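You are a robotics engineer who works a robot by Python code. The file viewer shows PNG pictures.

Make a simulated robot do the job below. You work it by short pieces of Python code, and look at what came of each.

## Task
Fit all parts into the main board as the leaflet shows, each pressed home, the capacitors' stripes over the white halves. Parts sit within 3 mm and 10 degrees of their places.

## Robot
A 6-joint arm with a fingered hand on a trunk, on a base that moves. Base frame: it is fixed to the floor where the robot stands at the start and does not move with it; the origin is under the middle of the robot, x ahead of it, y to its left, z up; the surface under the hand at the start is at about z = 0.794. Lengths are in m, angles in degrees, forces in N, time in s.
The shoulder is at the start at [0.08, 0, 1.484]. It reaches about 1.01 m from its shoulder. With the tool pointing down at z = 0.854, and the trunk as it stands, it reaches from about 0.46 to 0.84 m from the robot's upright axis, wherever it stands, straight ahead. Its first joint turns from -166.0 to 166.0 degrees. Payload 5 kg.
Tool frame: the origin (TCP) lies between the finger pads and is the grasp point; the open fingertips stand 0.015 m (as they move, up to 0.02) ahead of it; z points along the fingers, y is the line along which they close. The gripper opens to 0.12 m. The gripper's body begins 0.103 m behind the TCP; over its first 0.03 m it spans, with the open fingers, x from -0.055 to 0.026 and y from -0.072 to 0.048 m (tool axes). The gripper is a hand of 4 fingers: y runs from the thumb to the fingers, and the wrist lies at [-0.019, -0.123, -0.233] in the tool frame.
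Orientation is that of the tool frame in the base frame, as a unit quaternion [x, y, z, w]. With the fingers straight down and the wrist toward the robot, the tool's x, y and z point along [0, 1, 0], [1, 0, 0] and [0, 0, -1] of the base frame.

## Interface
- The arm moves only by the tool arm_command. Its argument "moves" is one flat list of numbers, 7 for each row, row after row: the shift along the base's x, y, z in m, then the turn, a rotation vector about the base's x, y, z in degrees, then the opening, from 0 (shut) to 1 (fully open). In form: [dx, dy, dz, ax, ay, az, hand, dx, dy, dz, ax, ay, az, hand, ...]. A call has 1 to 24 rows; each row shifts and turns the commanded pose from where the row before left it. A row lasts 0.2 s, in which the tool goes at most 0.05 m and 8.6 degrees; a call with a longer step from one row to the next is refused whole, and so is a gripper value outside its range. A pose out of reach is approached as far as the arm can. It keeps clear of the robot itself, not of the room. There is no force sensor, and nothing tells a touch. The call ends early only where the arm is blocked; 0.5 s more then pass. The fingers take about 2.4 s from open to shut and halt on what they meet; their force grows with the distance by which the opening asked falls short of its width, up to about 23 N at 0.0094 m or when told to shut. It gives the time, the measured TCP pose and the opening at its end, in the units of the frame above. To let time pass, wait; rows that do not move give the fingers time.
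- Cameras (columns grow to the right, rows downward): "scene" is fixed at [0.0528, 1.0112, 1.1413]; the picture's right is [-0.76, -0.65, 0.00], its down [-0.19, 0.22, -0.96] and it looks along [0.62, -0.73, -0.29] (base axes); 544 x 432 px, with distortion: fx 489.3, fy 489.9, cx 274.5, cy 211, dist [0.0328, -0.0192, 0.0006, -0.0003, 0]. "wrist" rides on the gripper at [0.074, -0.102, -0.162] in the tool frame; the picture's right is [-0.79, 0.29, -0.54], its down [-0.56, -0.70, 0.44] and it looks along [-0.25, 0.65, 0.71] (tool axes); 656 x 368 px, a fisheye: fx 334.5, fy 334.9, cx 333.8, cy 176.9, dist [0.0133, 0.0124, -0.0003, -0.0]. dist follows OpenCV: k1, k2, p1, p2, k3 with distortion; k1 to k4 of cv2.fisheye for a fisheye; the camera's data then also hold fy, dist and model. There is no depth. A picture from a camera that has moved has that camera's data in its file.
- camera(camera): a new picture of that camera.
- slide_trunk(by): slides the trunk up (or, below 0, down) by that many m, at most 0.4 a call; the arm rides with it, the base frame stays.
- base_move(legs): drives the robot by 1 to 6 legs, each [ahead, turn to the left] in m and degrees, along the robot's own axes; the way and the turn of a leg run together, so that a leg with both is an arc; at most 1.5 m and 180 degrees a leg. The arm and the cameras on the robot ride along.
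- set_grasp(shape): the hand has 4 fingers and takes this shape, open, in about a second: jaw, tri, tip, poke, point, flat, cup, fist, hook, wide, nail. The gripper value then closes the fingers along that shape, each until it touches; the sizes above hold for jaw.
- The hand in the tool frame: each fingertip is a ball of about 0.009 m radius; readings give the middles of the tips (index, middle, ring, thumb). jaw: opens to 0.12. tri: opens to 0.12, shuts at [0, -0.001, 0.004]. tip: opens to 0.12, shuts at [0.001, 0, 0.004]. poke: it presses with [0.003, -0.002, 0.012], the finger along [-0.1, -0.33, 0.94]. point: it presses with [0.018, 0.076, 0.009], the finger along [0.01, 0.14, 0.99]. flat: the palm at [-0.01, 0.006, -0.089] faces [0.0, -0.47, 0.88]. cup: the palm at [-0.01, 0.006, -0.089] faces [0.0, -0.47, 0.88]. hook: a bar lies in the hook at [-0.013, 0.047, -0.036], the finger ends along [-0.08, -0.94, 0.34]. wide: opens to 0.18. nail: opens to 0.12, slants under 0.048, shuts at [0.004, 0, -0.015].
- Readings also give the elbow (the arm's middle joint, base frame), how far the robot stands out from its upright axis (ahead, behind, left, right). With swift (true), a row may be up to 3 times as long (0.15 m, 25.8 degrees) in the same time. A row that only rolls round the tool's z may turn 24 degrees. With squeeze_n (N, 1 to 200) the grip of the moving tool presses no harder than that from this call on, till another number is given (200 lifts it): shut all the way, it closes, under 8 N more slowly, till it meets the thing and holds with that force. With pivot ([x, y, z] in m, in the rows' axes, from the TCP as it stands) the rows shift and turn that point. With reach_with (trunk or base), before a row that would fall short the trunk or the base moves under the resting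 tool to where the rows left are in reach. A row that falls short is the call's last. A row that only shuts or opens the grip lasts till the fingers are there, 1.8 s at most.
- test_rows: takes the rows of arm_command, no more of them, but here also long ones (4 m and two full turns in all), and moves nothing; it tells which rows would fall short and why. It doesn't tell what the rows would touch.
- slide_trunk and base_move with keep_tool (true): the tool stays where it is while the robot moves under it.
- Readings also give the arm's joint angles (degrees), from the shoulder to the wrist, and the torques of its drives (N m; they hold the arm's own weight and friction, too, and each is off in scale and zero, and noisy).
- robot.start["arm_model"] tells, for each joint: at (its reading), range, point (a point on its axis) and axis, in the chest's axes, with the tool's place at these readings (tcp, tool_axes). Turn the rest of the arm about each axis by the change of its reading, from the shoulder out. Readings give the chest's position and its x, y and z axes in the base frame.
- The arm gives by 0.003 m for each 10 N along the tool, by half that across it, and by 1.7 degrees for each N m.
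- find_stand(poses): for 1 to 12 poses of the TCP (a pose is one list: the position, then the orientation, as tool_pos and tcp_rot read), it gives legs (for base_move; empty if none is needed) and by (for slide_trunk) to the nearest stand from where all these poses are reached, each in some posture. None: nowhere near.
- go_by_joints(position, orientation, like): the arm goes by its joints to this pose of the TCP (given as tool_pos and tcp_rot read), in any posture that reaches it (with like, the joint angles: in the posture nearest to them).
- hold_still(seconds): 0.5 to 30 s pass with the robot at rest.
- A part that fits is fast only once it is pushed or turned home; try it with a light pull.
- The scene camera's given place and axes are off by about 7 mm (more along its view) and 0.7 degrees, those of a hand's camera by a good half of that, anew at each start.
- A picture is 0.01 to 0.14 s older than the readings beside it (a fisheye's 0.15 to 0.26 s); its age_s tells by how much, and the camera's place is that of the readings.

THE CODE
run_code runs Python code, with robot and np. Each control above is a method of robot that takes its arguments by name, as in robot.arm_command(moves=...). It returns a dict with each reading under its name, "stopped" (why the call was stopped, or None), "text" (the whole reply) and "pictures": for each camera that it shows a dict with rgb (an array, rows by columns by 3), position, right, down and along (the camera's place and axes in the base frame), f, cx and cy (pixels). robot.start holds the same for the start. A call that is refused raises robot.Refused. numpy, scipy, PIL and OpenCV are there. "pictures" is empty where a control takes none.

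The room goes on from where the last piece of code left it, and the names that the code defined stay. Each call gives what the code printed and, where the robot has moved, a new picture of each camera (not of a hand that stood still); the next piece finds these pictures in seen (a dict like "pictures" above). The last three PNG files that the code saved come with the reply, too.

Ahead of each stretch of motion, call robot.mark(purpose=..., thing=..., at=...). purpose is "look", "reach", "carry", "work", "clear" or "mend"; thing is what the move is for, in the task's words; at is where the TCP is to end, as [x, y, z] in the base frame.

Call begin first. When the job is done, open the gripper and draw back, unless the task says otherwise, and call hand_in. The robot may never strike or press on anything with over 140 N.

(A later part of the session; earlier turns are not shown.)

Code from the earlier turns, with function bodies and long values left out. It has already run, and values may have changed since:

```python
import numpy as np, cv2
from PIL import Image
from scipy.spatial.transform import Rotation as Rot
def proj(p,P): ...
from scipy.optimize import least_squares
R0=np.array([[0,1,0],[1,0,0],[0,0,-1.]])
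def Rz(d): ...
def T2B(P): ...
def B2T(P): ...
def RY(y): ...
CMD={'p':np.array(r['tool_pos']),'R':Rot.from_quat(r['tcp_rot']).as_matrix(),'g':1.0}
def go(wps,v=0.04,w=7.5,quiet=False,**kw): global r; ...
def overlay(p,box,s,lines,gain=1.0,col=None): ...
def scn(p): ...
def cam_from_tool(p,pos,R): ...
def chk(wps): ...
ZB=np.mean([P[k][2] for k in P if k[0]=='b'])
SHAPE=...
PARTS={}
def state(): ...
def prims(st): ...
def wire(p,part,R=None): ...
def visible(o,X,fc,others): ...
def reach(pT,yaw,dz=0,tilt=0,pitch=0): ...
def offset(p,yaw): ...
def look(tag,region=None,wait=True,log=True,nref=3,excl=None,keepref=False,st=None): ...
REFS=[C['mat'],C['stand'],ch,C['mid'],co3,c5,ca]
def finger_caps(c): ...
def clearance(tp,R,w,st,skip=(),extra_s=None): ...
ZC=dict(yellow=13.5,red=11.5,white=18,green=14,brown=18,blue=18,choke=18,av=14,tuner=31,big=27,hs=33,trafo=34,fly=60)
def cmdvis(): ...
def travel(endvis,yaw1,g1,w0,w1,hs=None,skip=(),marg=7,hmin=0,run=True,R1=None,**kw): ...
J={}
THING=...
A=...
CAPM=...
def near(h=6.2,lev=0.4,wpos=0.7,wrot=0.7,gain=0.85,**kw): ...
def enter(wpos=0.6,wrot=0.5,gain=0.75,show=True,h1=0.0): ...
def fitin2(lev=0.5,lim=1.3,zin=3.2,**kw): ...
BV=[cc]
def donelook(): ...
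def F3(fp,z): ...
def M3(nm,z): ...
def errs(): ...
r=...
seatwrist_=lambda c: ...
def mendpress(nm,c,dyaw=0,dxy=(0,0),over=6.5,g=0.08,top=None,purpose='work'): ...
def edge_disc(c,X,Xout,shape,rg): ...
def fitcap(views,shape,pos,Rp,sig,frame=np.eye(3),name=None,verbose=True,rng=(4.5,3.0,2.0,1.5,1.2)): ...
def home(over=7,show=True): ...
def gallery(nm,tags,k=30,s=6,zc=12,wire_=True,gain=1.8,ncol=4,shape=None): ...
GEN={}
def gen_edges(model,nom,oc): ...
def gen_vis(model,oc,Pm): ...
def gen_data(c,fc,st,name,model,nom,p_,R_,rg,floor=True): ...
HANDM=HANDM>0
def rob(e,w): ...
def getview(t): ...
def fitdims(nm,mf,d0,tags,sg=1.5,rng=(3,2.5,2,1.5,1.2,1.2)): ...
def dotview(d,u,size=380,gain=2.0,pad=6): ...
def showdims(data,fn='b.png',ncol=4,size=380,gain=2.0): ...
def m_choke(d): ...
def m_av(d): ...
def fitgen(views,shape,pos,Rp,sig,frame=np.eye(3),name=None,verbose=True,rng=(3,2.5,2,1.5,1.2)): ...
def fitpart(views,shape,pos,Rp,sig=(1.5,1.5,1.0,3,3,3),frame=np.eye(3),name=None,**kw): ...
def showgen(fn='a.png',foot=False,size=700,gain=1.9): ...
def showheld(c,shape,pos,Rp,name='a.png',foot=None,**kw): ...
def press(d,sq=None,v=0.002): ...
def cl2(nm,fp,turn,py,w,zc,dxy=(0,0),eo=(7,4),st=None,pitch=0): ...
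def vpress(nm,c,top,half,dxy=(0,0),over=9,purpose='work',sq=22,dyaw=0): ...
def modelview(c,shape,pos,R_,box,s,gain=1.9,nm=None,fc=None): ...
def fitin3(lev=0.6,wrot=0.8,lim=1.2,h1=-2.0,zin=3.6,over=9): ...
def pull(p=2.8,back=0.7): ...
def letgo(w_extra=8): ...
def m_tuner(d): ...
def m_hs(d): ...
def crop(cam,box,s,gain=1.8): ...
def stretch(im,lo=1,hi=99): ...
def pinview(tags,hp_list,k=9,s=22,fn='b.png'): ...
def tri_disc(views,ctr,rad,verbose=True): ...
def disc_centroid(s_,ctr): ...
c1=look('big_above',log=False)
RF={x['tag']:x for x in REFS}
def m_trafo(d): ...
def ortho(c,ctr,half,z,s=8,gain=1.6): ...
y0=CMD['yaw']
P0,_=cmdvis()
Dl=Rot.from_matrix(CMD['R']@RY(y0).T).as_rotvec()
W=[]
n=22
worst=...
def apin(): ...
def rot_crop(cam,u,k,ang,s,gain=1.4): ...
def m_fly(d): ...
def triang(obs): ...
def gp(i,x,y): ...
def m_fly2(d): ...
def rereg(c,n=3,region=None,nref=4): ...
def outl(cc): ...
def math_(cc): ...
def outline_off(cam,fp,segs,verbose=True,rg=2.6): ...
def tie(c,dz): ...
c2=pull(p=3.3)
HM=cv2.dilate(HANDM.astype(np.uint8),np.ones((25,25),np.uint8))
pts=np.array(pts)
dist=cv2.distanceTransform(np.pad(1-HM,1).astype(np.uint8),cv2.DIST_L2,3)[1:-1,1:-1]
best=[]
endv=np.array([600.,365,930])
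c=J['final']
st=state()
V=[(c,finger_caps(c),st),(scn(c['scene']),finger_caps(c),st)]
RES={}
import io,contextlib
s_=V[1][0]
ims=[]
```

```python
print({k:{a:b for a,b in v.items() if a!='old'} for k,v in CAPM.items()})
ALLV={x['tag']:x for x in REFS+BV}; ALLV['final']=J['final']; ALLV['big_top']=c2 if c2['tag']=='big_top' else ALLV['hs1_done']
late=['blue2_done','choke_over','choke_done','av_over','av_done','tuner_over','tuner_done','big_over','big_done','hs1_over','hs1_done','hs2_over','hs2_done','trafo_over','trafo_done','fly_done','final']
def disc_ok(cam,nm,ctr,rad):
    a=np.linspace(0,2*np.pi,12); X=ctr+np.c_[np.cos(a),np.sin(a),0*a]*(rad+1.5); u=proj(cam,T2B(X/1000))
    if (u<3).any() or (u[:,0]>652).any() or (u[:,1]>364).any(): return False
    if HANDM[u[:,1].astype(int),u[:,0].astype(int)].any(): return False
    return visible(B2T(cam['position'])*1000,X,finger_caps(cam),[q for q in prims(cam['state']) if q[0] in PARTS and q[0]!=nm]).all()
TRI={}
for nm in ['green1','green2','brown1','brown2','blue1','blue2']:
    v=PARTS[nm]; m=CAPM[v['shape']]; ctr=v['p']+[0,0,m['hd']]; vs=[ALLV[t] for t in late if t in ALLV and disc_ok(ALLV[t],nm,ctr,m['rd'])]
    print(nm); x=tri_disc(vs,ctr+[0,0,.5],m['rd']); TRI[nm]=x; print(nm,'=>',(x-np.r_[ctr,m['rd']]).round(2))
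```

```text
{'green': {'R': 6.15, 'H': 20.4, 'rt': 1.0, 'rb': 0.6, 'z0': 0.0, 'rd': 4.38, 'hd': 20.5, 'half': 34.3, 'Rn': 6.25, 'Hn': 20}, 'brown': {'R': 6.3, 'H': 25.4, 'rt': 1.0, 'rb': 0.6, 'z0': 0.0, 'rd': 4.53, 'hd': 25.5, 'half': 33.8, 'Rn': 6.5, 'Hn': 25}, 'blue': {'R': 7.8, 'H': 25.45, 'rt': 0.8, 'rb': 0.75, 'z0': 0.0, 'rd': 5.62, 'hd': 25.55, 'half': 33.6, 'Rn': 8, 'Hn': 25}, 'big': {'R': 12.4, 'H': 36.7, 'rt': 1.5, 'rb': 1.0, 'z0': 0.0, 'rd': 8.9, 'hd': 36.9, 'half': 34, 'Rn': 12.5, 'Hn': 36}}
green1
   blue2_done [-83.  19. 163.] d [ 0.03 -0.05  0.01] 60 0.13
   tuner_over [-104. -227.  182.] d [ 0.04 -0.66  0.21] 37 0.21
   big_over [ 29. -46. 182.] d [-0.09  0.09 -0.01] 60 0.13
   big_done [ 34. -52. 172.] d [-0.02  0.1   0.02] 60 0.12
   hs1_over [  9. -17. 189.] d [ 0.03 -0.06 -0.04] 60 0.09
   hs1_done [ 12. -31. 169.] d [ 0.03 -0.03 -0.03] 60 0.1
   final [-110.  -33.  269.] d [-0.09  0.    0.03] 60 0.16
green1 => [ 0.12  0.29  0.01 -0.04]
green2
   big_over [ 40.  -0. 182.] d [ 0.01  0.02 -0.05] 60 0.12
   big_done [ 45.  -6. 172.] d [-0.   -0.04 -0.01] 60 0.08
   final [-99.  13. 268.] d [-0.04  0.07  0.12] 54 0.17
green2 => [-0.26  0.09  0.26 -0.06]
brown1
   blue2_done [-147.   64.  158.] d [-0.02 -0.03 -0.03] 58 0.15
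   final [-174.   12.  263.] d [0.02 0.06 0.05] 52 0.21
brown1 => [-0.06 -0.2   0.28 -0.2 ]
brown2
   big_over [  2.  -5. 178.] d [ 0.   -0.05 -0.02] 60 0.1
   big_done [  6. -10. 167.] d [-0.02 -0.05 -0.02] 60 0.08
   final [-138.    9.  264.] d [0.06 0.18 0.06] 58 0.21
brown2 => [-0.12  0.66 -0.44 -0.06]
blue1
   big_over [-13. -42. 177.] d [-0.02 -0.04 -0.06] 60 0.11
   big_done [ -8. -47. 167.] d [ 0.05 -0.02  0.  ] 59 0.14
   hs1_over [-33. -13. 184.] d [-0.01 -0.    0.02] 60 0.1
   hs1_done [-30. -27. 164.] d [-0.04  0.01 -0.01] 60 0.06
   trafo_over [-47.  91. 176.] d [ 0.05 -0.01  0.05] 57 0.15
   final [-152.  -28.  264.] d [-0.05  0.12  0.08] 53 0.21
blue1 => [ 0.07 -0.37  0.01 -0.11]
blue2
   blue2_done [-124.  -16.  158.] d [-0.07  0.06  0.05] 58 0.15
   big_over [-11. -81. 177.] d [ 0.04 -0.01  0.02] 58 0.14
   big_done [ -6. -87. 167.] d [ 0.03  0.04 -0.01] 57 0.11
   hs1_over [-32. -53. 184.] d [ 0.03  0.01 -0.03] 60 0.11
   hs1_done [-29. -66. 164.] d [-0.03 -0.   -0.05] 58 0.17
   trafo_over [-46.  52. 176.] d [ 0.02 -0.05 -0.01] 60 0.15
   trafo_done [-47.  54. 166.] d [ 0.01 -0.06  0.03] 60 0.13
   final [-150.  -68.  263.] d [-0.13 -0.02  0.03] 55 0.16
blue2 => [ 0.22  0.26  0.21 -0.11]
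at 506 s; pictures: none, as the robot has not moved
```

```python
def inview(cam,nm):
    v=PARTS[nm]; top=max(q[4] for q in SHAPE[v['shape']]); X=np.array([v['p']+Rz(v['yaw'])@[q[1]+a*q[5]/2,q[2]+b*q[6]/2,z] for q in SHAPE[v['shape']] for a in(-1,1) for b in(-1,1) for z in(0.5,top)]); u=proj(cam,T2B(X/1000))
    if (u<3).any() or (u[:,0]>652).any() or (u[:,1]>364).any() or HANDM[u[:,1].astype(int),u[:,0].astype(int)].any(): return False
    return visible(B2T(cam['position'])*1000,X,finger_caps(cam),[q for q in prims(cam['state']) if q[0] in PARTS and q[0]!=nm]).mean()>0.8
cand=[t for t in ['green1_over','green2_over','green2_done','brown1_over','brown1_done','brown2_over','brown2_done','blue1_over','blue1_done','blue2_over']+late if t in ALLV]
print(SHAPE['ic'])
for nm in ['ic','white1','white2','red1','red2','relay','yellow','av','choke','tuner']:
    v=PARTS[nm]; ts=[t for t in cand if inview(ALLV[t],nm) and not(nm in('av','choke','tuner') and cand.index(t)<=cand.index(nm+'_over'))]; kw={'rng':(1.5,1.2,1.0)} if v['shape'] in GEN else {}
    with contextlib.redirect_stdout(io.StringIO()): o=fitpart([(ALLV[t],finger_caps(ALLV[t]),ALLV[t]['state']) for t in ts]+[V[1]],v['shape'],v['p'],Rz(v['yaw']),sig=(.8,.8,1.5,2,2,2),name=nm,**kw)
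    print('%-7s'%nm,(o[0]-v['p']).round(2),np.degrees(Rot.from_matrix(o[1]@Rz(-v['yaw'])).as_rotvec()).round(1),round(float(o[2]),2),len(ts))
    if nm=='ic': ict=ts
RF.update(ALLV); print(ict)
Image.fromarray(gallery('ic',(ict[::max(1,len(ict)//6)][:6]+['final','s:final']),k=36,s=6,zc=3,wire_=True,gain=2.0)).save('a.png')
```

```text
[('b', 0, 0, 0.5, 4.8, 13.5, 37, 1), ('b', 0, 0, 0, 2.5, 15.2, 34, 0)]
ic      [-0.25 -0.16 -0.04] [-0.8 -5.8 -0. ] 0.45 13
white1  [ 0.29 -0.55  0.26] [-2.2  0.7 -0. ] 0.27 3
white2  [-0.17 -0.05  0.22] [ 0.5 -0.5  2. ] 0.32 13
red1    [0.41 0.07 0.6 ] [-1.1 -1.  -1.2] 0.44 4
red2    [ 0.41 -0.13  0.5 ] [ 0.5 -0.6  0.5] 0.55 8
relay   [-0.09 -0.43  0.32] [-1.2 -0.   0.4] 0.33 15
yellow  [-0.17 -0.18 -0.35] [-0.3  1.4  0.2] 0.29 16
av      [-0.08  0.06  0.17] [ 0.5 -1.  -0. ] 0.28 4
choke   [-0.22  0.04  0.87] [0.5 0.2 0.4] 0.33 8
tuner   [-0.03 -0.07  0.23] [-0.6  0.  -0.1] 0.2 1
['green1_over', 'green2_over', 'green2_done', 'brown2_over', 'brown2_done', 'choke_done', 'tuner_over', 'tuner_done', 'big_over', 'big_done', 'hs1_over', 'hs1_done', 'final']
at 506 s; pictures: a.png
```

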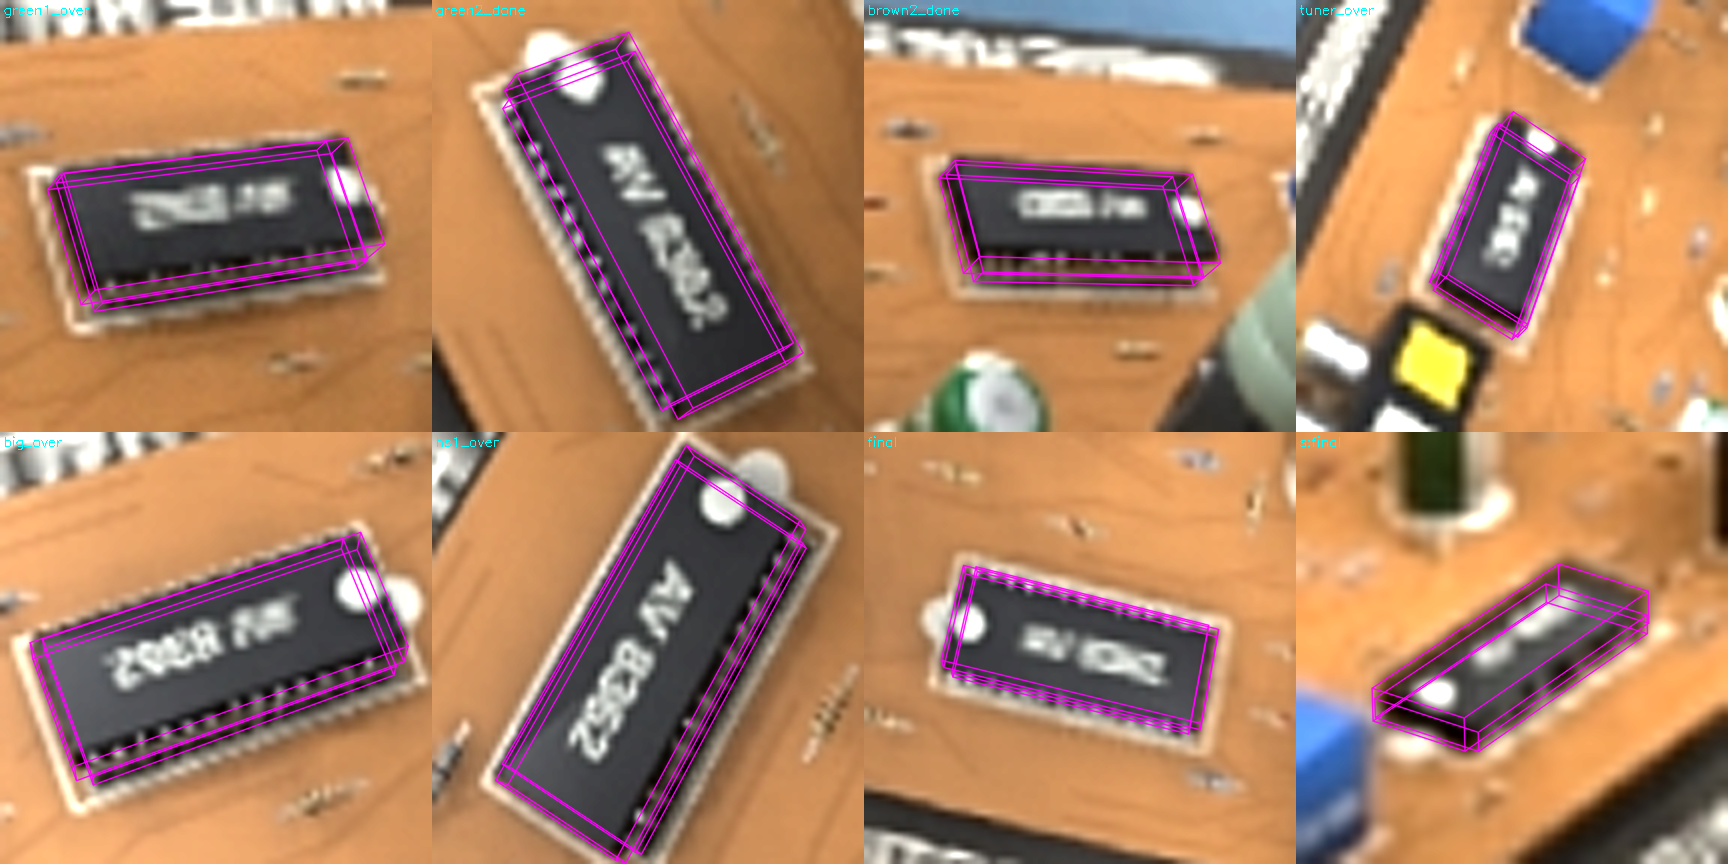

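```python
icm=RF['ic_hover']['state']; print(type(icm), icm['ic'] if isinstance(icm,dict) else None)
def dotc(cam,X,rpx=None):
    for it in range(4):
        u=proj(cam,T2B(X/1000))[0] if it==0 else u; sc=0.3345/np.linalg.norm(B2T(cam['position'])*1000-X)*1000; k=int(3.4*sc)+2; u0=u.round().astype(int)
        im=cam['rgb'][u0[1]-k:u0[1]+k+1,u0[0]-k:u0[0]+k+1].astype(float).min(2); yy,xx=np.mgrid[-k:k+1,-k:k+1]; msk=np.hypot(xx-(u-u0)[0],yy-(u-u0)[1])<2.55*sc
        lo,hi=np.percentile(im,15),im[msk].max(); m=np.clip((im-lo)/(hi-lo)-0.45,0,0.3)*msk; u=u0+np.array([(m*xx).sum(),(m*yy).sum()])/m.sum()
    return u
def tridot(ts,X0):
    X=X0.copy()
    for it in range(2):
        U=[dotc(RF[t],X) for t in ts]; s=least_squares(lambda x:np.concatenate([proj(RF[t],T2B(x/1000))[0]-u for t,u in zip(ts,U)]),X,loss='soft_l1',f_scale=0.4); X=s.x
    return X,s.fun.reshape(-1,2).round(1).tolist()
X,e=tridot(ict,PARTS['ic']['p']+[0,15.5,5.5]); print('board dot',(X-PARTS['ic']['p']).round(2),e)
ims=[]
for t in ['green2_done','brown2_done','big_done','hs1_done','final','tuner_done']:
    im=np.ascontiguousarray(ortho(RF[t],PARTS['ic']['p'],22,X[2],14,2.4))[100:-100]; cv2.putText(im,t+str((B2T(RF[t]['position'])*1000-X).round(0)),(3,14),0,0.5,(0,255,255))
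    for d in(-6.5,0,6.5): cv2.line(im,(0,int((22-d)*14)-100),(616,int((22-d)*14)-100),(255,0,255),1)
    ims.append(im)
Image.fromarray(np.vstack([np.hstack(ims[:3]),np.hstack(ims[3:])])).save('a.png')
```

```text
<class 'dict'> {'shape': 'ic', 'p': array([579.9, 273.2, 793.5]), 'yaw': 0.0, 'on': 'mat'}
board dot [-0.84 15.9   4.89] [[0.1, 0.2], [-0.2, 0.0], [-0.2, 0.0], [0.2, 0.1], [0.1, 0.3], [0.1, -0.2], [0.1, 0.1], [0.0, 0.1], [-0.1, 0.1], [-0.1, -0.0], [-0.2, -0.0], [-0.3, -0.1], [-0.1, -0.1]]
at 506 s; pictures: a.png
```

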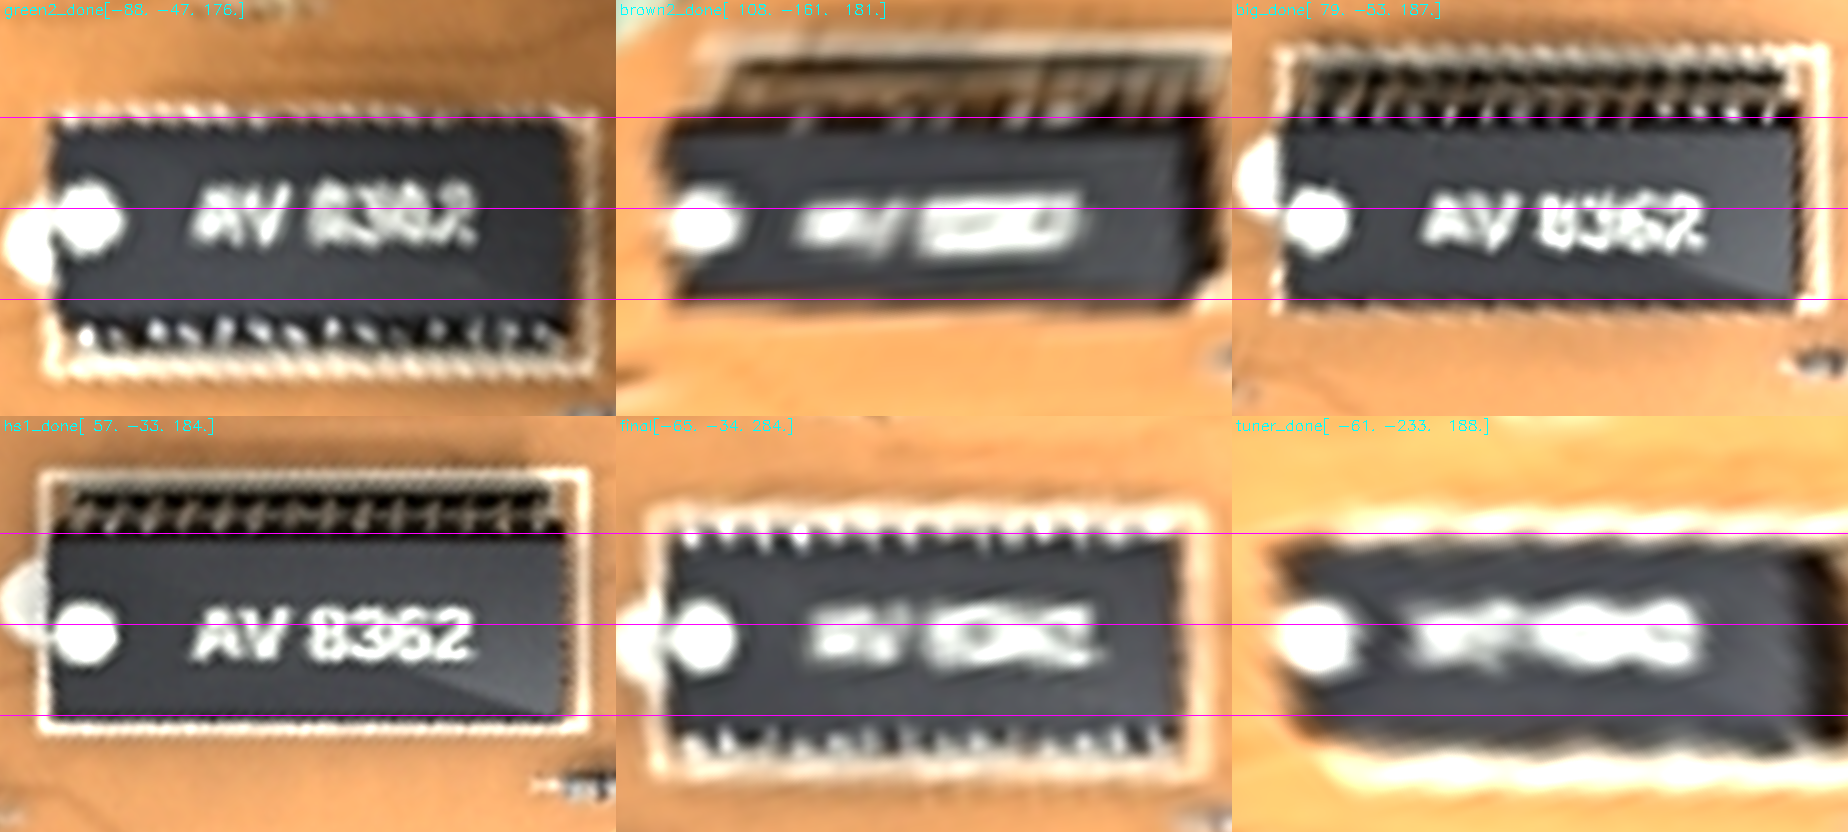

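```python
p_m=np.array([579.9,273.2,793.5]); mt=[t for t in ['mat','stand','relay_hover','mid','relay_over3','relay_done','ic_hover'] if t in RF]
ok=[]
for t in mt:
    u=proj(RF[t],T2B((p_m+[0,16,4.5])/1000))[0]; vis=(8<u[0]<648) and (8<u[1]<360) and not HANDM[int(u[1]),int(u[0])]; print(t,u.round(),vis,(B2T(RF[t]['position'])*1000-p_m).round(0))
    if vis: ok.append(t)
ims=[]
for t in ok:
    im=np.ascontiguousarray(ortho(RF[t],p_m,22,p_m[2]+4.5,14,2.4))[100:-100]; cv2.putText(im,t+str((B2T(RF[t]['position'])*1000-p_m).round(0)),(3,14),0,0.5,(0,255,255))
    for d in(-6.5,0,6.5): cv2.line(im,(0,int((22-d)*14)-100),(616,int((22-d)*14)-100),(255,0,255),1)
    ims.append(im)
while len(ims)%3: ims.append(ims[0]*0)
Image.fromarray(np.vstack([np.hstack(ims[i:i+3]) for i in range(0,len(ims),3)])).save('a.png')
# top-face edges in each board view, on the plane through the dot
def edges_ic(cam,p,z):
    d=np.arange(-10,10,0.05); t=np.arange(-15,11,0.25); Xg=np.stack(np.broadcast_arrays(p[0]+d[None],p[1]+t[:,None],z),-1); uv=proj(cam,T2B(Xg.reshape(-1,3)/1000)).reshape(len(t),len(d),2).astype(np.float32)
    return d,np.median(cv2.remap(cam['rgb'][...,2].astype(np.float32),uv[...,0],uv[...,1],cv2.INTER_CUBIC),0)
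import matplotlib; matplotlib.use('Agg')
```

```text
mat [-22. 263.] False [  -7. -157.  351.]
stand [104. 343.] True [ 19. -16. 450.]
relay_hover [32. 77.] True [ -99. -156.  212.]
mid [290. 385.] False [  1. 191. 367.]
relay_over3 [390.  90.] True [ 91. 363. 202.]
relay_done [382.  99.] True [ 92. 361. 219.]
ic_hover [290. 249.] True [-99.  72. 198.]
Traceback (most recent call last):
  File "code235", line 17, in <module>
    import matplotlib; matplotlib.use('Agg')
    ^^^^^^^^^^^^^^^^^
ModuleNotFoundError: No module named 'matplotlib'
at 506 s; pictures: a.png
```

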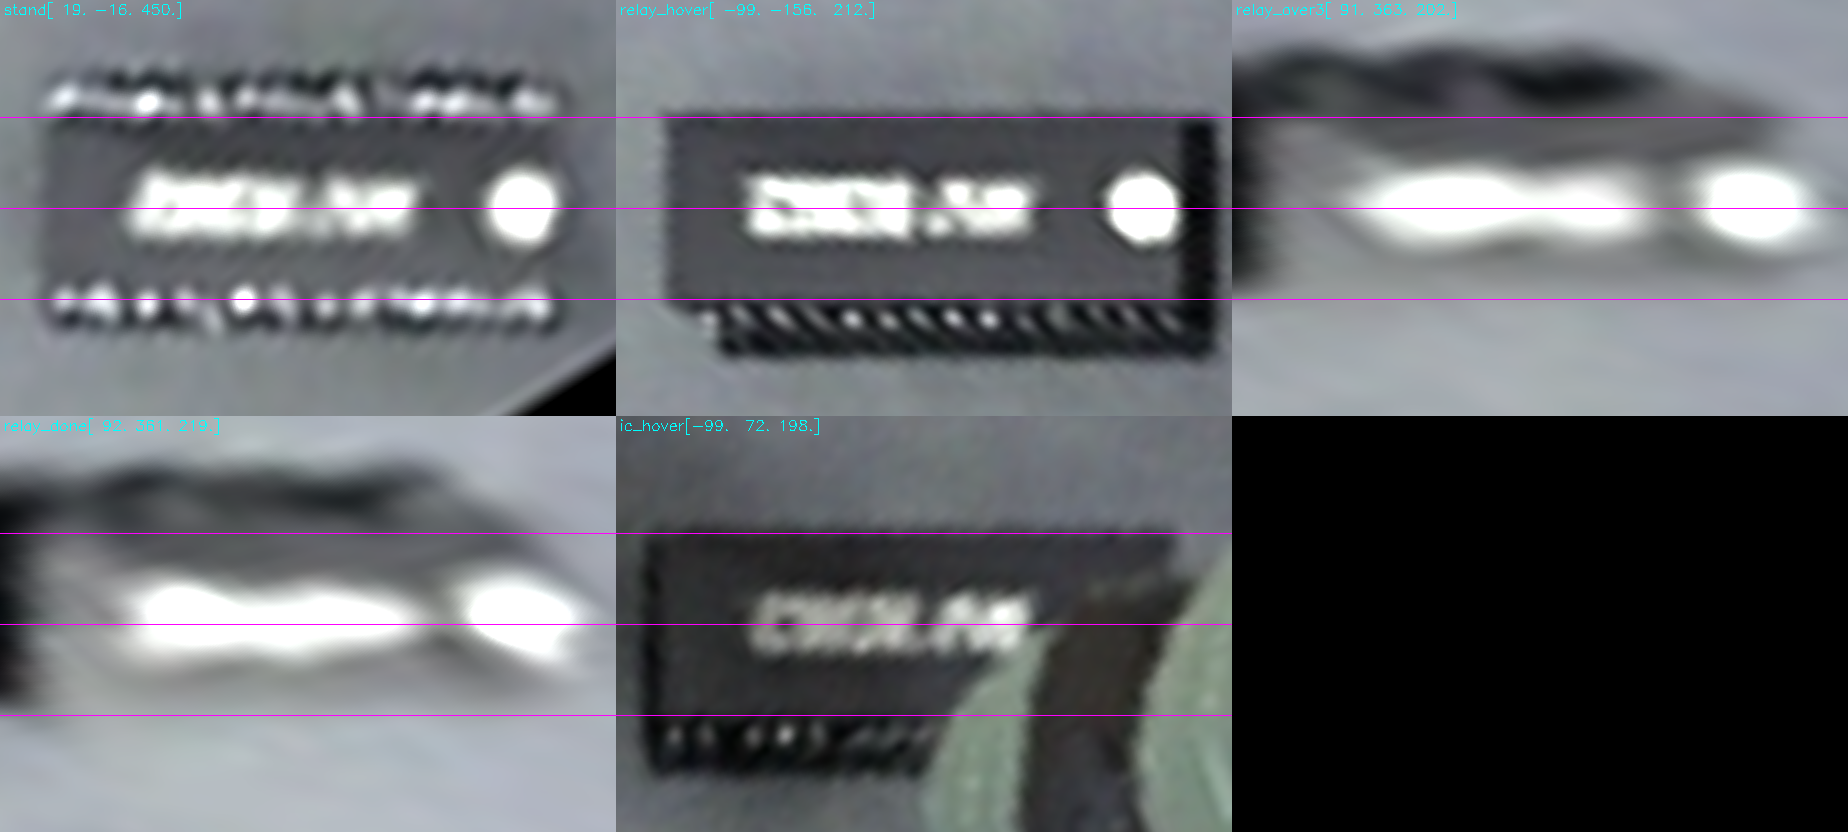

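```python
yaw=-10; tR=Rz(yaw)@R0; ball=PARTS['ic']['p']+[3.0,0,5.2+9.3]; tp=ball-tR@[3.6,4.6,4.6]; st=state()
print([ (y,clearance(ball-[0,0,2]-Rz(y)@R0@[3.6,4.6,4.6],Rz(y)@R0,0,st,('ic',))) for y in(-30,-20,-10,0,15)], reach(tp/1000-[0,0,.014],yaw))
robot.mark(purpose='mend',thing=THING['ic'],at=[float(x) for x in T2B(tp/1000)])
endv=tp+[0,0,5]; P0,y0=cmdvis(); P3=endv-offset(endv,yaw); Dl=Rot.from_matrix(CMD['R']@RY(y0).T).as_rotvec(); W=[]; worst=(99,None); g0=CMD['g']
A=np.r_[P3[:2],P0[2]-15]; B=P3+[0,0,32]; n=9
for k in range(1,n+1):
    t=k/n; p_=(1-t)**2*P0+2*t*(1-t)*A+t*t*B; y=y0+(yaw-y0)*t; g=g0*max(0,1-t*1.25)
    W.append((p_/1000,Rot.from_rotvec(Dl*(1-t)).as_matrix()@RY(y),g,0.05)); worst=min(worst,clearance(p_+offset(p_,y),Rz(y)@R0,max(g,g0*(1-t*0.8))*120,st),key=lambda a:a[0])
W+=[((P3+[0,0,12])/1000,RY(yaw),0,0.008),(P3/1000,RY(yaw),0,0.005)]
print(worst); assert worst[0]>8 and chk(W)
go(W,w=8.59,squeeze_n=22); CMD['yaw']=yaw
c1=look('ic_above',log=False); free=c1['tp'][2]-B2T(c1['cmd'][0])[2]*1000
for i in (0,3): print((c1['tp']+c1['tR']@(np.array(c1['tips'][i])*1000)-PARTS['ic']['p']).round(1))
Image.fromarray(crop(c1,(250,190,400,320),7,1.6)).save('a.png')
```

```text
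[(-30, (14.6, 'green2')), (-20, (15.8, 'green2')), (-10, (16.7, 'green1')), (0, (15.0, 'green1')), (15, (13.4, 'green1'))] [-20.78545163  -4.50462683   0.         101.79190661 -20.5236088
 -66.19162217  35.31880916]
Traceback (most recent call last):
  File "code236", line 3, in <module>
    robot.mark(purpose='mend',thing=THING['ic'],at=[float(x) for x in T2B(tp/1000)])
                                    ~~~~~^^^^^^
KeyError: 'ic'
at 506 s; pictures: none, as the robot has not moved
```

```python
THING['ic']='chip'
robot.mark(purpose='mend',thing=THING['ic'],at=[float(x) for x in T2B(tp/1000)])
endv=tp+[0,0,5]; P0,y0=cmdvis(); P3=endv-offset(endv,yaw); Dl=Rot.from_matrix(CMD['R']@RY(y0).T).as_rotvec(); W=[]; worst=(99,None); g0=CMD['g']
A=np.r_[P3[:2],P0[2]-15]; B=P3+[0,0,32]; n=9
for k in range(1,n+1):
    t=k/n; p_=(1-t)**2*P0+2*t*(1-t)*A+t*t*B; y=y0+(yaw-y0)*t; g=g0*max(0,1-t*1.25)
    W.append((p_/1000,Rot.from_rotvec(Dl*(1-t)).as_matrix()@RY(y),g,0.05)); worst=min(worst,clearance(p_+offset(p_,y),Rz(y)@R0,max(g,g0*(1-t*0.8))*120,st),key=lambda a:a[0])
W+=[((P3+[0,0,12])/1000,RY(yaw),0,0.008),(P3/1000,RY(yaw),0,0.005)]
print(worst); assert worst[0]>8 and chk(W)
go(W,w=8.59,squeeze_n=22); CMD['yaw']=yaw
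c1=look('ic_above',log=False); free=c1['tp'][2]-B2T(c1['cmd'][0])[2]*1000
for i in (0,3): print((c1['tp']+c1['tR']@(np.array(c1['tips'][i])*1000)-PARTS['ic']['p']).round(1))
Image.fromarray(crop(c1,(250,190,400,320),7,1.6)).save('a.png')
```

```text
(31.7, 'green2')
ik ok True lo [-21.  -5.   0. 105. -21. -85.  24.] hi [ -5.  -3.   0. 122. -16. -69.  34.]
t 509.2 T [0.5992 0.4842 0.8291] err mm [2.2 0.3 0.6] deg [-0.09 -0.07  0.34] w 0.0001 tau [1.03, 10.06, -2.97, 13.12, -0.39, 1.27, 0.21]
Traceback (most recent call last):
  File "code43", line 8, in look
    c=register(p,refs,region=region,excl=excl,st=st)
  File "code42", line 7, in register
    Sy,m,X,nm=synth(c,st,refs,excl)
              ~~~~~^^^^^^^^^^^^^^^^
  File "code25", line 68, in synth
    hm=handmask(c)|(excl if excl is not None else False); use&=~hm.ravel()
       ~~~~~~~~^^^
  File "code21", line 8, in handmask
    b=ball(c,tip,rad); pts=np.vstack([b,np.array(base)+[[-18,-25],[25,-20],[-25,45],[25,45]]])
TypeError: 'numpy.ndarray' object is not callable
at 510 s; pictures: scene, wrist
```

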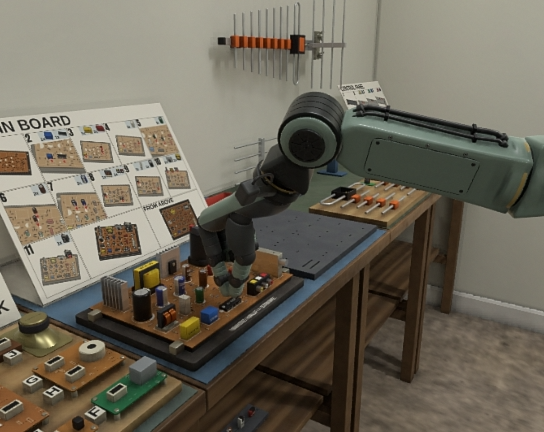

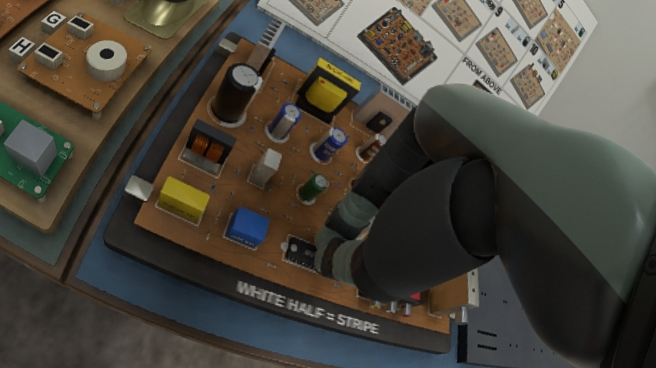

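```python
import linecache,ast
def restore(name):
    found=None
    for k in sorted([k for k in linecache.cache if k.startswith('code')],key=lambda s:int(s[4:]) if s[4:].isdigit() else 0):
        src=''.join(linecache.getlines(k))
        try: tree=ast.parse(src)
        except Exception: continue
        for nd in tree.body:
            if isinstance(nd,ast.FunctionDef) and nd.name==name: found=ast.get_source_segment(src,nd)
    print(found); exec(found,globals())
restore('ball')
c1=look('ic_above',log=False,wait=False); free=c1['tp'][2]-B2T(c1['cmd'][0])[2]*1000
for i in (0,3): print((c1['tp']+c1['tR']@(np.array(c1['tips'][i])*1000)-PARTS['ic']['p']).round(1))
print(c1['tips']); Image.fromarray(crop(c1,(250,190,400,320),7,1.6)).save('a.png')
```

```text
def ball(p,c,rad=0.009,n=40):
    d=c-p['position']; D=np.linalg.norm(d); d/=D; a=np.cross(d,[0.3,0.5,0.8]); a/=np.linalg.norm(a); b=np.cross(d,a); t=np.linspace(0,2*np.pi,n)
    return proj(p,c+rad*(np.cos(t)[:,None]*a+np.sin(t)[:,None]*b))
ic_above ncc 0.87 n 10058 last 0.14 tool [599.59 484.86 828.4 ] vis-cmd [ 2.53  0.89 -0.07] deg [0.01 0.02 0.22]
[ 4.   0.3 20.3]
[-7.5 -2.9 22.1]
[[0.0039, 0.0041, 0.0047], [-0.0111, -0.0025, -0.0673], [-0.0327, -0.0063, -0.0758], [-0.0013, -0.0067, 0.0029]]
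at 510 s; pictures: a.png
```

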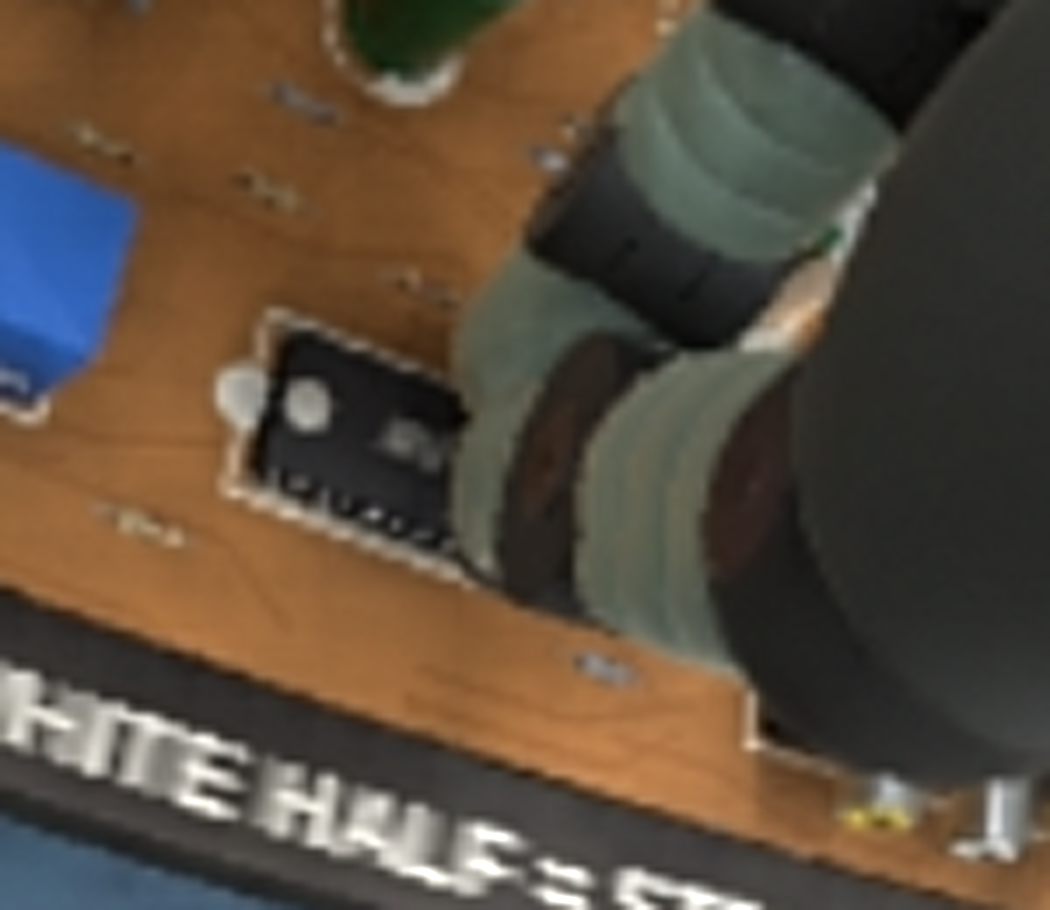

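```python
REFS.append(c1); RF['ic_above']=c1
robot.mark(purpose='work',thing=THING['ic'],at=[float(x) for x in T2B((c1['tp']+[-0.8,0,-6.7])/1000)])
p0_=B2T(CMD['p']); go([(p0_+np.array([-0.9,-0.2,-4])/1000,CMD['R'],0,0.004),(p0_+np.array([-1.3,-0.2,-17.5])/1000,CMD['R'],0,0.003)],quiet=True)
c2=look('ic_top',log=False); RF['ic_top']=c2; print('spring',c2['tp'][2]-B2T(c2['cmd'][0])[2]*1000-free,r['joint torques'])
for i in (0,3): print((c2['tp']+c2['tR']@(np.array(c2['tips'][i])*1000)-PARTS['ic']['p']).round(1))
def dotplane(cam,z):
    u=dotc(cam,X); s=least_squares(lambda x:proj(cam,T2B(np.r_[x,ZB*1000+z]/1000))[0]-u,X[:2]); return (s.x-PARTS['ic']['p'][:2]).round(2)
print(dotplane(c1,4.9),dotplane(c2,4.9),dotplane(c2,4.4))
ims=[]
for cc in (c1,c2):
    im=np.ascontiguousarray(ortho(cc,PARTS['ic']['p']+[0,8,0],16,ZB*1000+4.5,22,2.6))
    for d in(-6.5,0,6.5): cv2.line(im,(0,int((16-d)*22)),(704,int((16-d)*22)),(255,0,255),1)
    ims.append(im)
s1,s2=scn(c1['scene']),scn(c2['scene']); v=proj(s1,T2B((PARTS['ic']['p']+[0,5,3])/1000))[0].round().astype(int); box=(v[0]-22,v[1]-14,v[0]+22,v[1]+14)
Image.fromarray(np.vstack([np.hstack(ims),np.hstack([crop(s,box,16,1.8) for s in(s1,s2)])])).save('a.png')
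```

```text
ic_top ncc 0.98 n 14270 last 0.02 tool [600.84 485.84 817.22] vis-cmd [5.08 2.07 6.25] deg [ 0.21 -0.45  0.22]
spring 6.320704584838495 [1.58, 4.37, -2.36, 5.91, -0.24, -0.33, 0.0]
[5.1 0.8 8.5]
[-6.8 -2.9 11.1]
[-1.21 16.08] [-0.58 16.43] [-0.33 16.22]
at 512 s; pictures: scene, wrist, a.png
```

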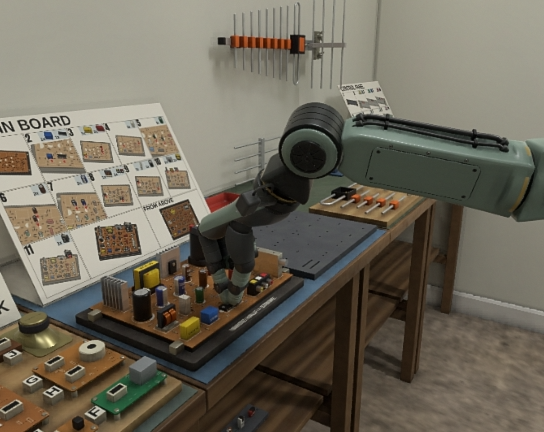

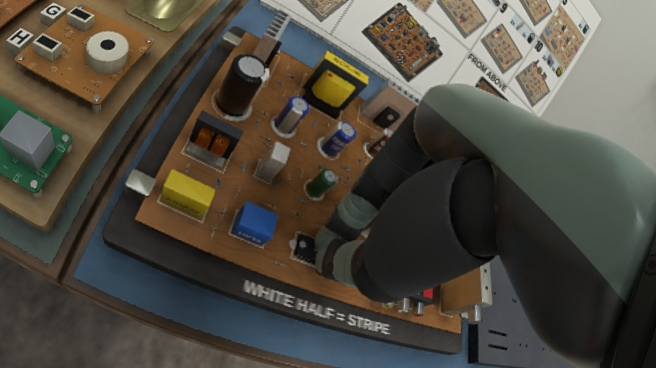

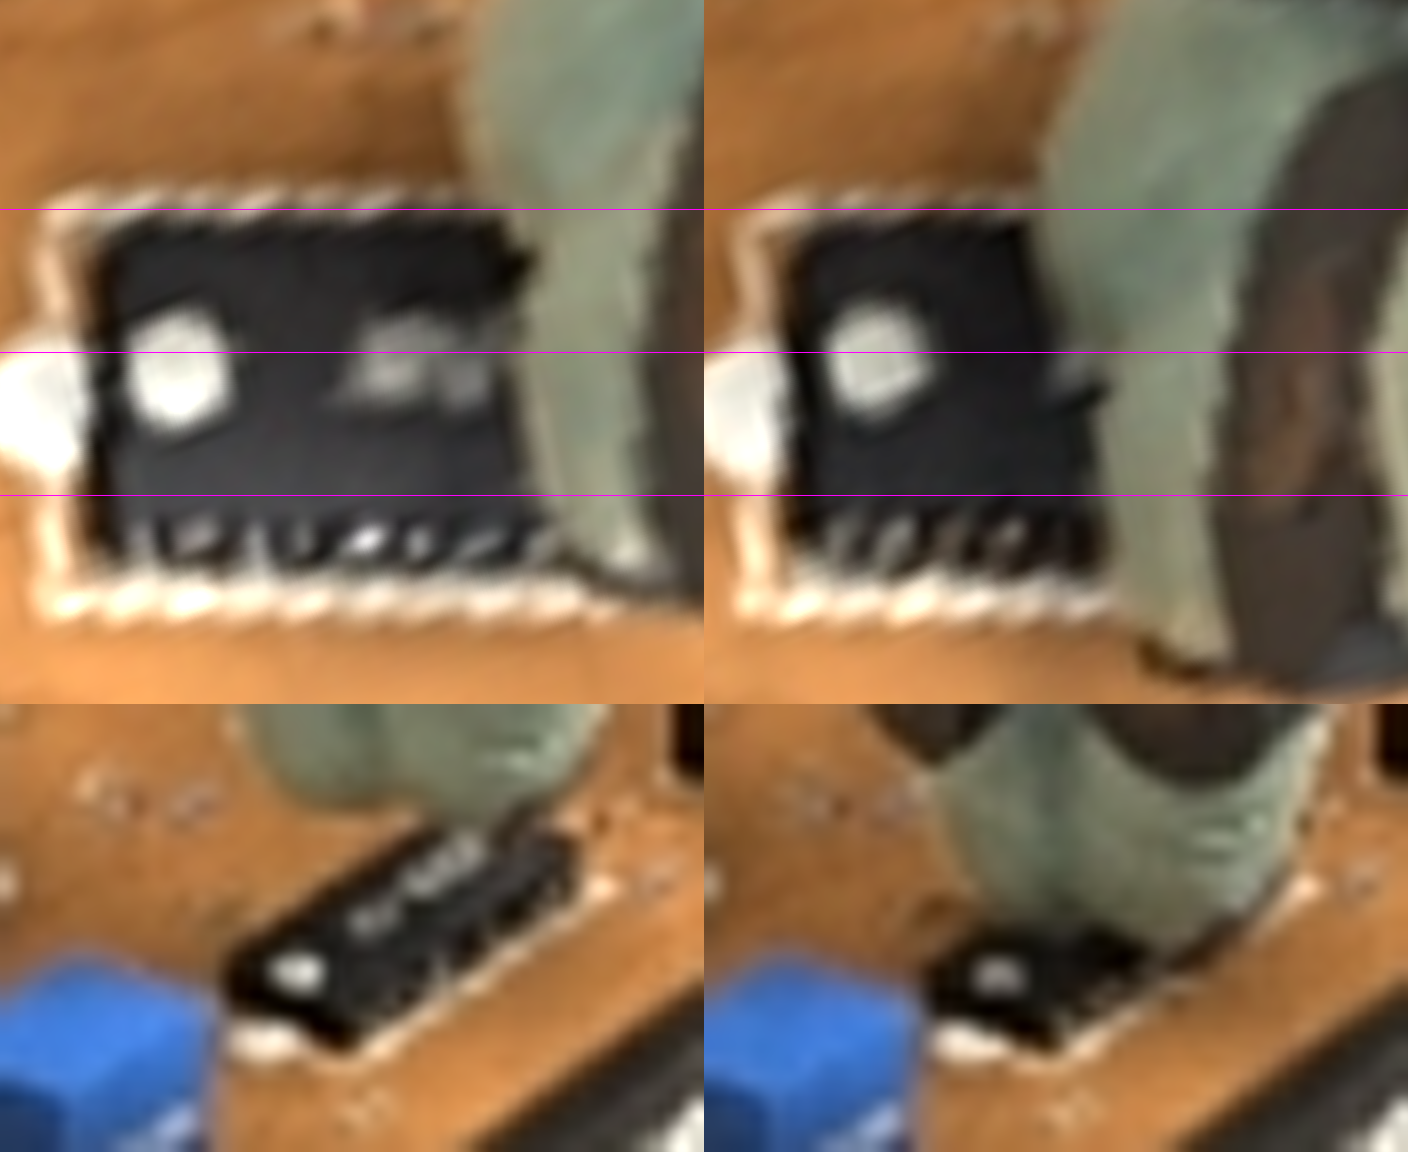

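```python
p0_=B2T(CMD['p']); robot.mark(purpose='clear',thing=THING['ic'],at=[float(x) for x in T2B((c2['tp']+[-4,-38,50])/1000)])
W=[(p0_+np.array([0,0,14])/1000,CMD['R'],0,0.007),(p0_+np.array([0,-3,30])/1000,CMD['R'],0.03,0.016),(p0_+np.array([-2,-18,47])/1000,CMD['R'],0.08,0.024),(p0_+np.array([-4,-38,56])/1000,CMD['R'],0.12,0.024)]
assert chk(W); go(W,quiet=True)
c3=look('ic_after',log=False); RF['ic_after']=c3
print(dotplane(c3,4.9),dotplane(c3,4.4),(B2T(c3['position'])*1000-X).round(0))
def prof_ic(cam,p,z):
    d,pr=edges_ic(cam,p,z); return d,pr
ims=[]
for t,p_ in (('green2_done',PARTS['ic']['p']),('ic_after',PARTS['ic']['p']),('relay_hover',p_m)):
    im=np.ascontiguousarray(ortho(RF[t],p_,22,p_[2]+4.4,14,2.6))[100:-100]; cv2.putText(im,t,(3,14),0,0.5,(0,255,255))
    for d in(-6.65,0,6.65): cv2.line(im,(0,int((22-d)*14)-100),(616,int((22-d)*14)-100),(255,0,255),1)
    ims.append(im)
s1,s2=scn(J['final']['scene']),scn(c3['scene']); v=proj(s1,T2B((PARTS['ic']['p']+[0,0,3])/1000))[0].round().astype(int); box=(v[0]-14,v[1]-12,v[0]+14,v[1]+12)
df=np.clip(128+2*(crop(s2,box,22,1.8).astype(int)-crop(s1,box,22,1.8)),0,255).astype(np.uint8)
Image.fromarray(np.vstack([np.hstack(ims),np.hstack([crop(s1,box,22,2.2),crop(s2,box,22,2.2),df])])).save('a.png')
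```

```text
ik ok True lo [-21.  -6.   0. 103. -20. -74.  26.] hi [-15.  -4.   0. 113. -16. -67.  35.]
ic_after ncc 0.95 n 15990 last 0.08 tool [592.86 445.41 867.07] vis-cmd [ 1.1  -0.36  0.1 ] deg [0.17 0.06 0.27]
[-0.57 16.07] [-0.36 16.  ] [-92.  32. 221.]
at 514 s; pictures: scene, wrist, a.png
```

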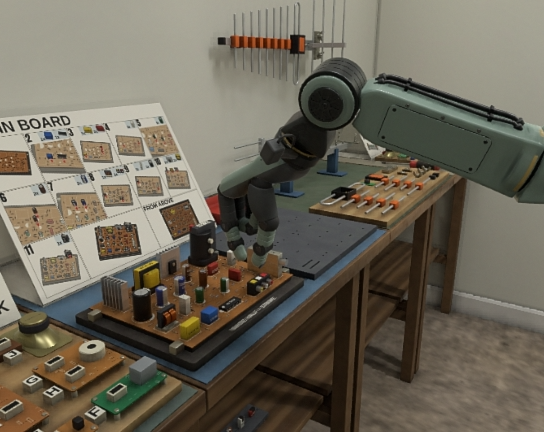

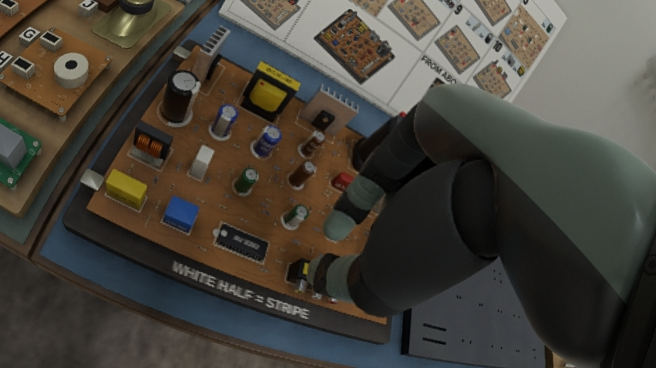

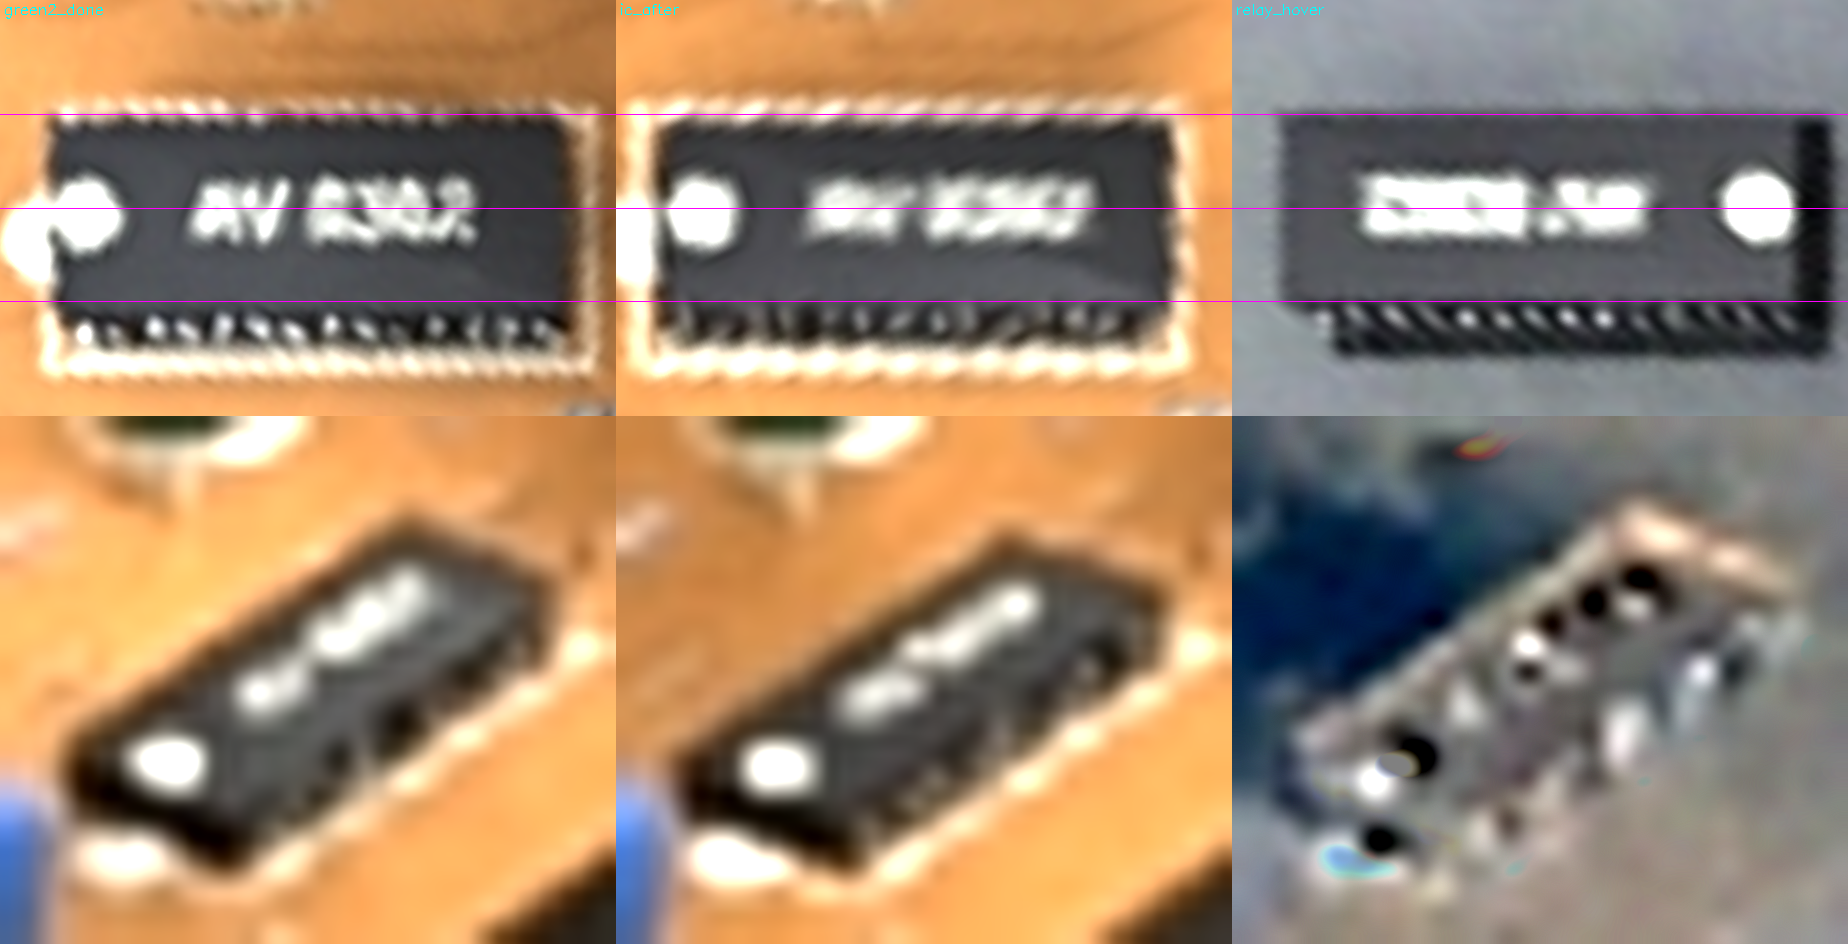

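```python
def m_ic(d): return [('m',(0,0,d['H']),(d['w'],d['L'],0),1),('b',(0,0,d['H']/2-0.05),(d['w']-0.1,d['L']-0.1,d['H']-0.1),0),('o',(0,d['dl'],d['H']+0.05),(d['dd'],d['dd'],0),1)]
keep=dict(PARTS['ic']); PARTS['ic']=dict(keep,p=p_m.copy(),yaw=0.0)
try: oi,di,data=fitdims('ic',m_ic,dict(H=4.4,w=13.3,L=36.8,dl=-15.6,dd=5.0),['stand','relay_hover','ic_hover','relay_over3','relay_done','s:relay_over3'],sg=0.5,rng=(1.2,1.0,1.0))
finally: PARTS['ic']=keep
showdims(data,'b.png',ncol=3,size=380,gain=2.2)
GEN['ic']=m_ic(di); ZC['ic']=5.0; v=PARTS['ic']; print(v['yaw'])
for lab,ts in (('before',['green2_done','big_done','hs1_done','final','s:final']),('before 2 views',['green2_done','s:final']),('after',['ic_after','s:ic_after'])):
    o=fitgen([getview(t) for t in ts],'ic',v['p'],Rz(v['yaw']),(1,1,1.5,3,5,2),name='ic',verbose=False,rng=(1.3,1.1,1.0,1.0))
    print(lab,(o[0]-v['p']).round(2),np.degrees(Rot.from_matrix(o[1]@Rz(-v['yaw'])).as_rotvec()).round(1),round(o[2],2))
showgen('a.png')
```

```text
ic [0.15 0.47] {'H': 4.08, 'w': 13.7, 'L': 36.8, 'dl': -15.89, 'dd': 4.79} cost/w 0.31
180.0
before [-0.3  -0.03  0.49] [-0.  -5.4  0. ] 0.31
before 2 views [-0.64 -0.23  0.93] [-0.5 -5.1 -0.2] 0.28
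after [-0.82  0.82  0.77] [-0.2  2.9 -0.2] 0.19
at 514 s; pictures: b.png, a.png
```

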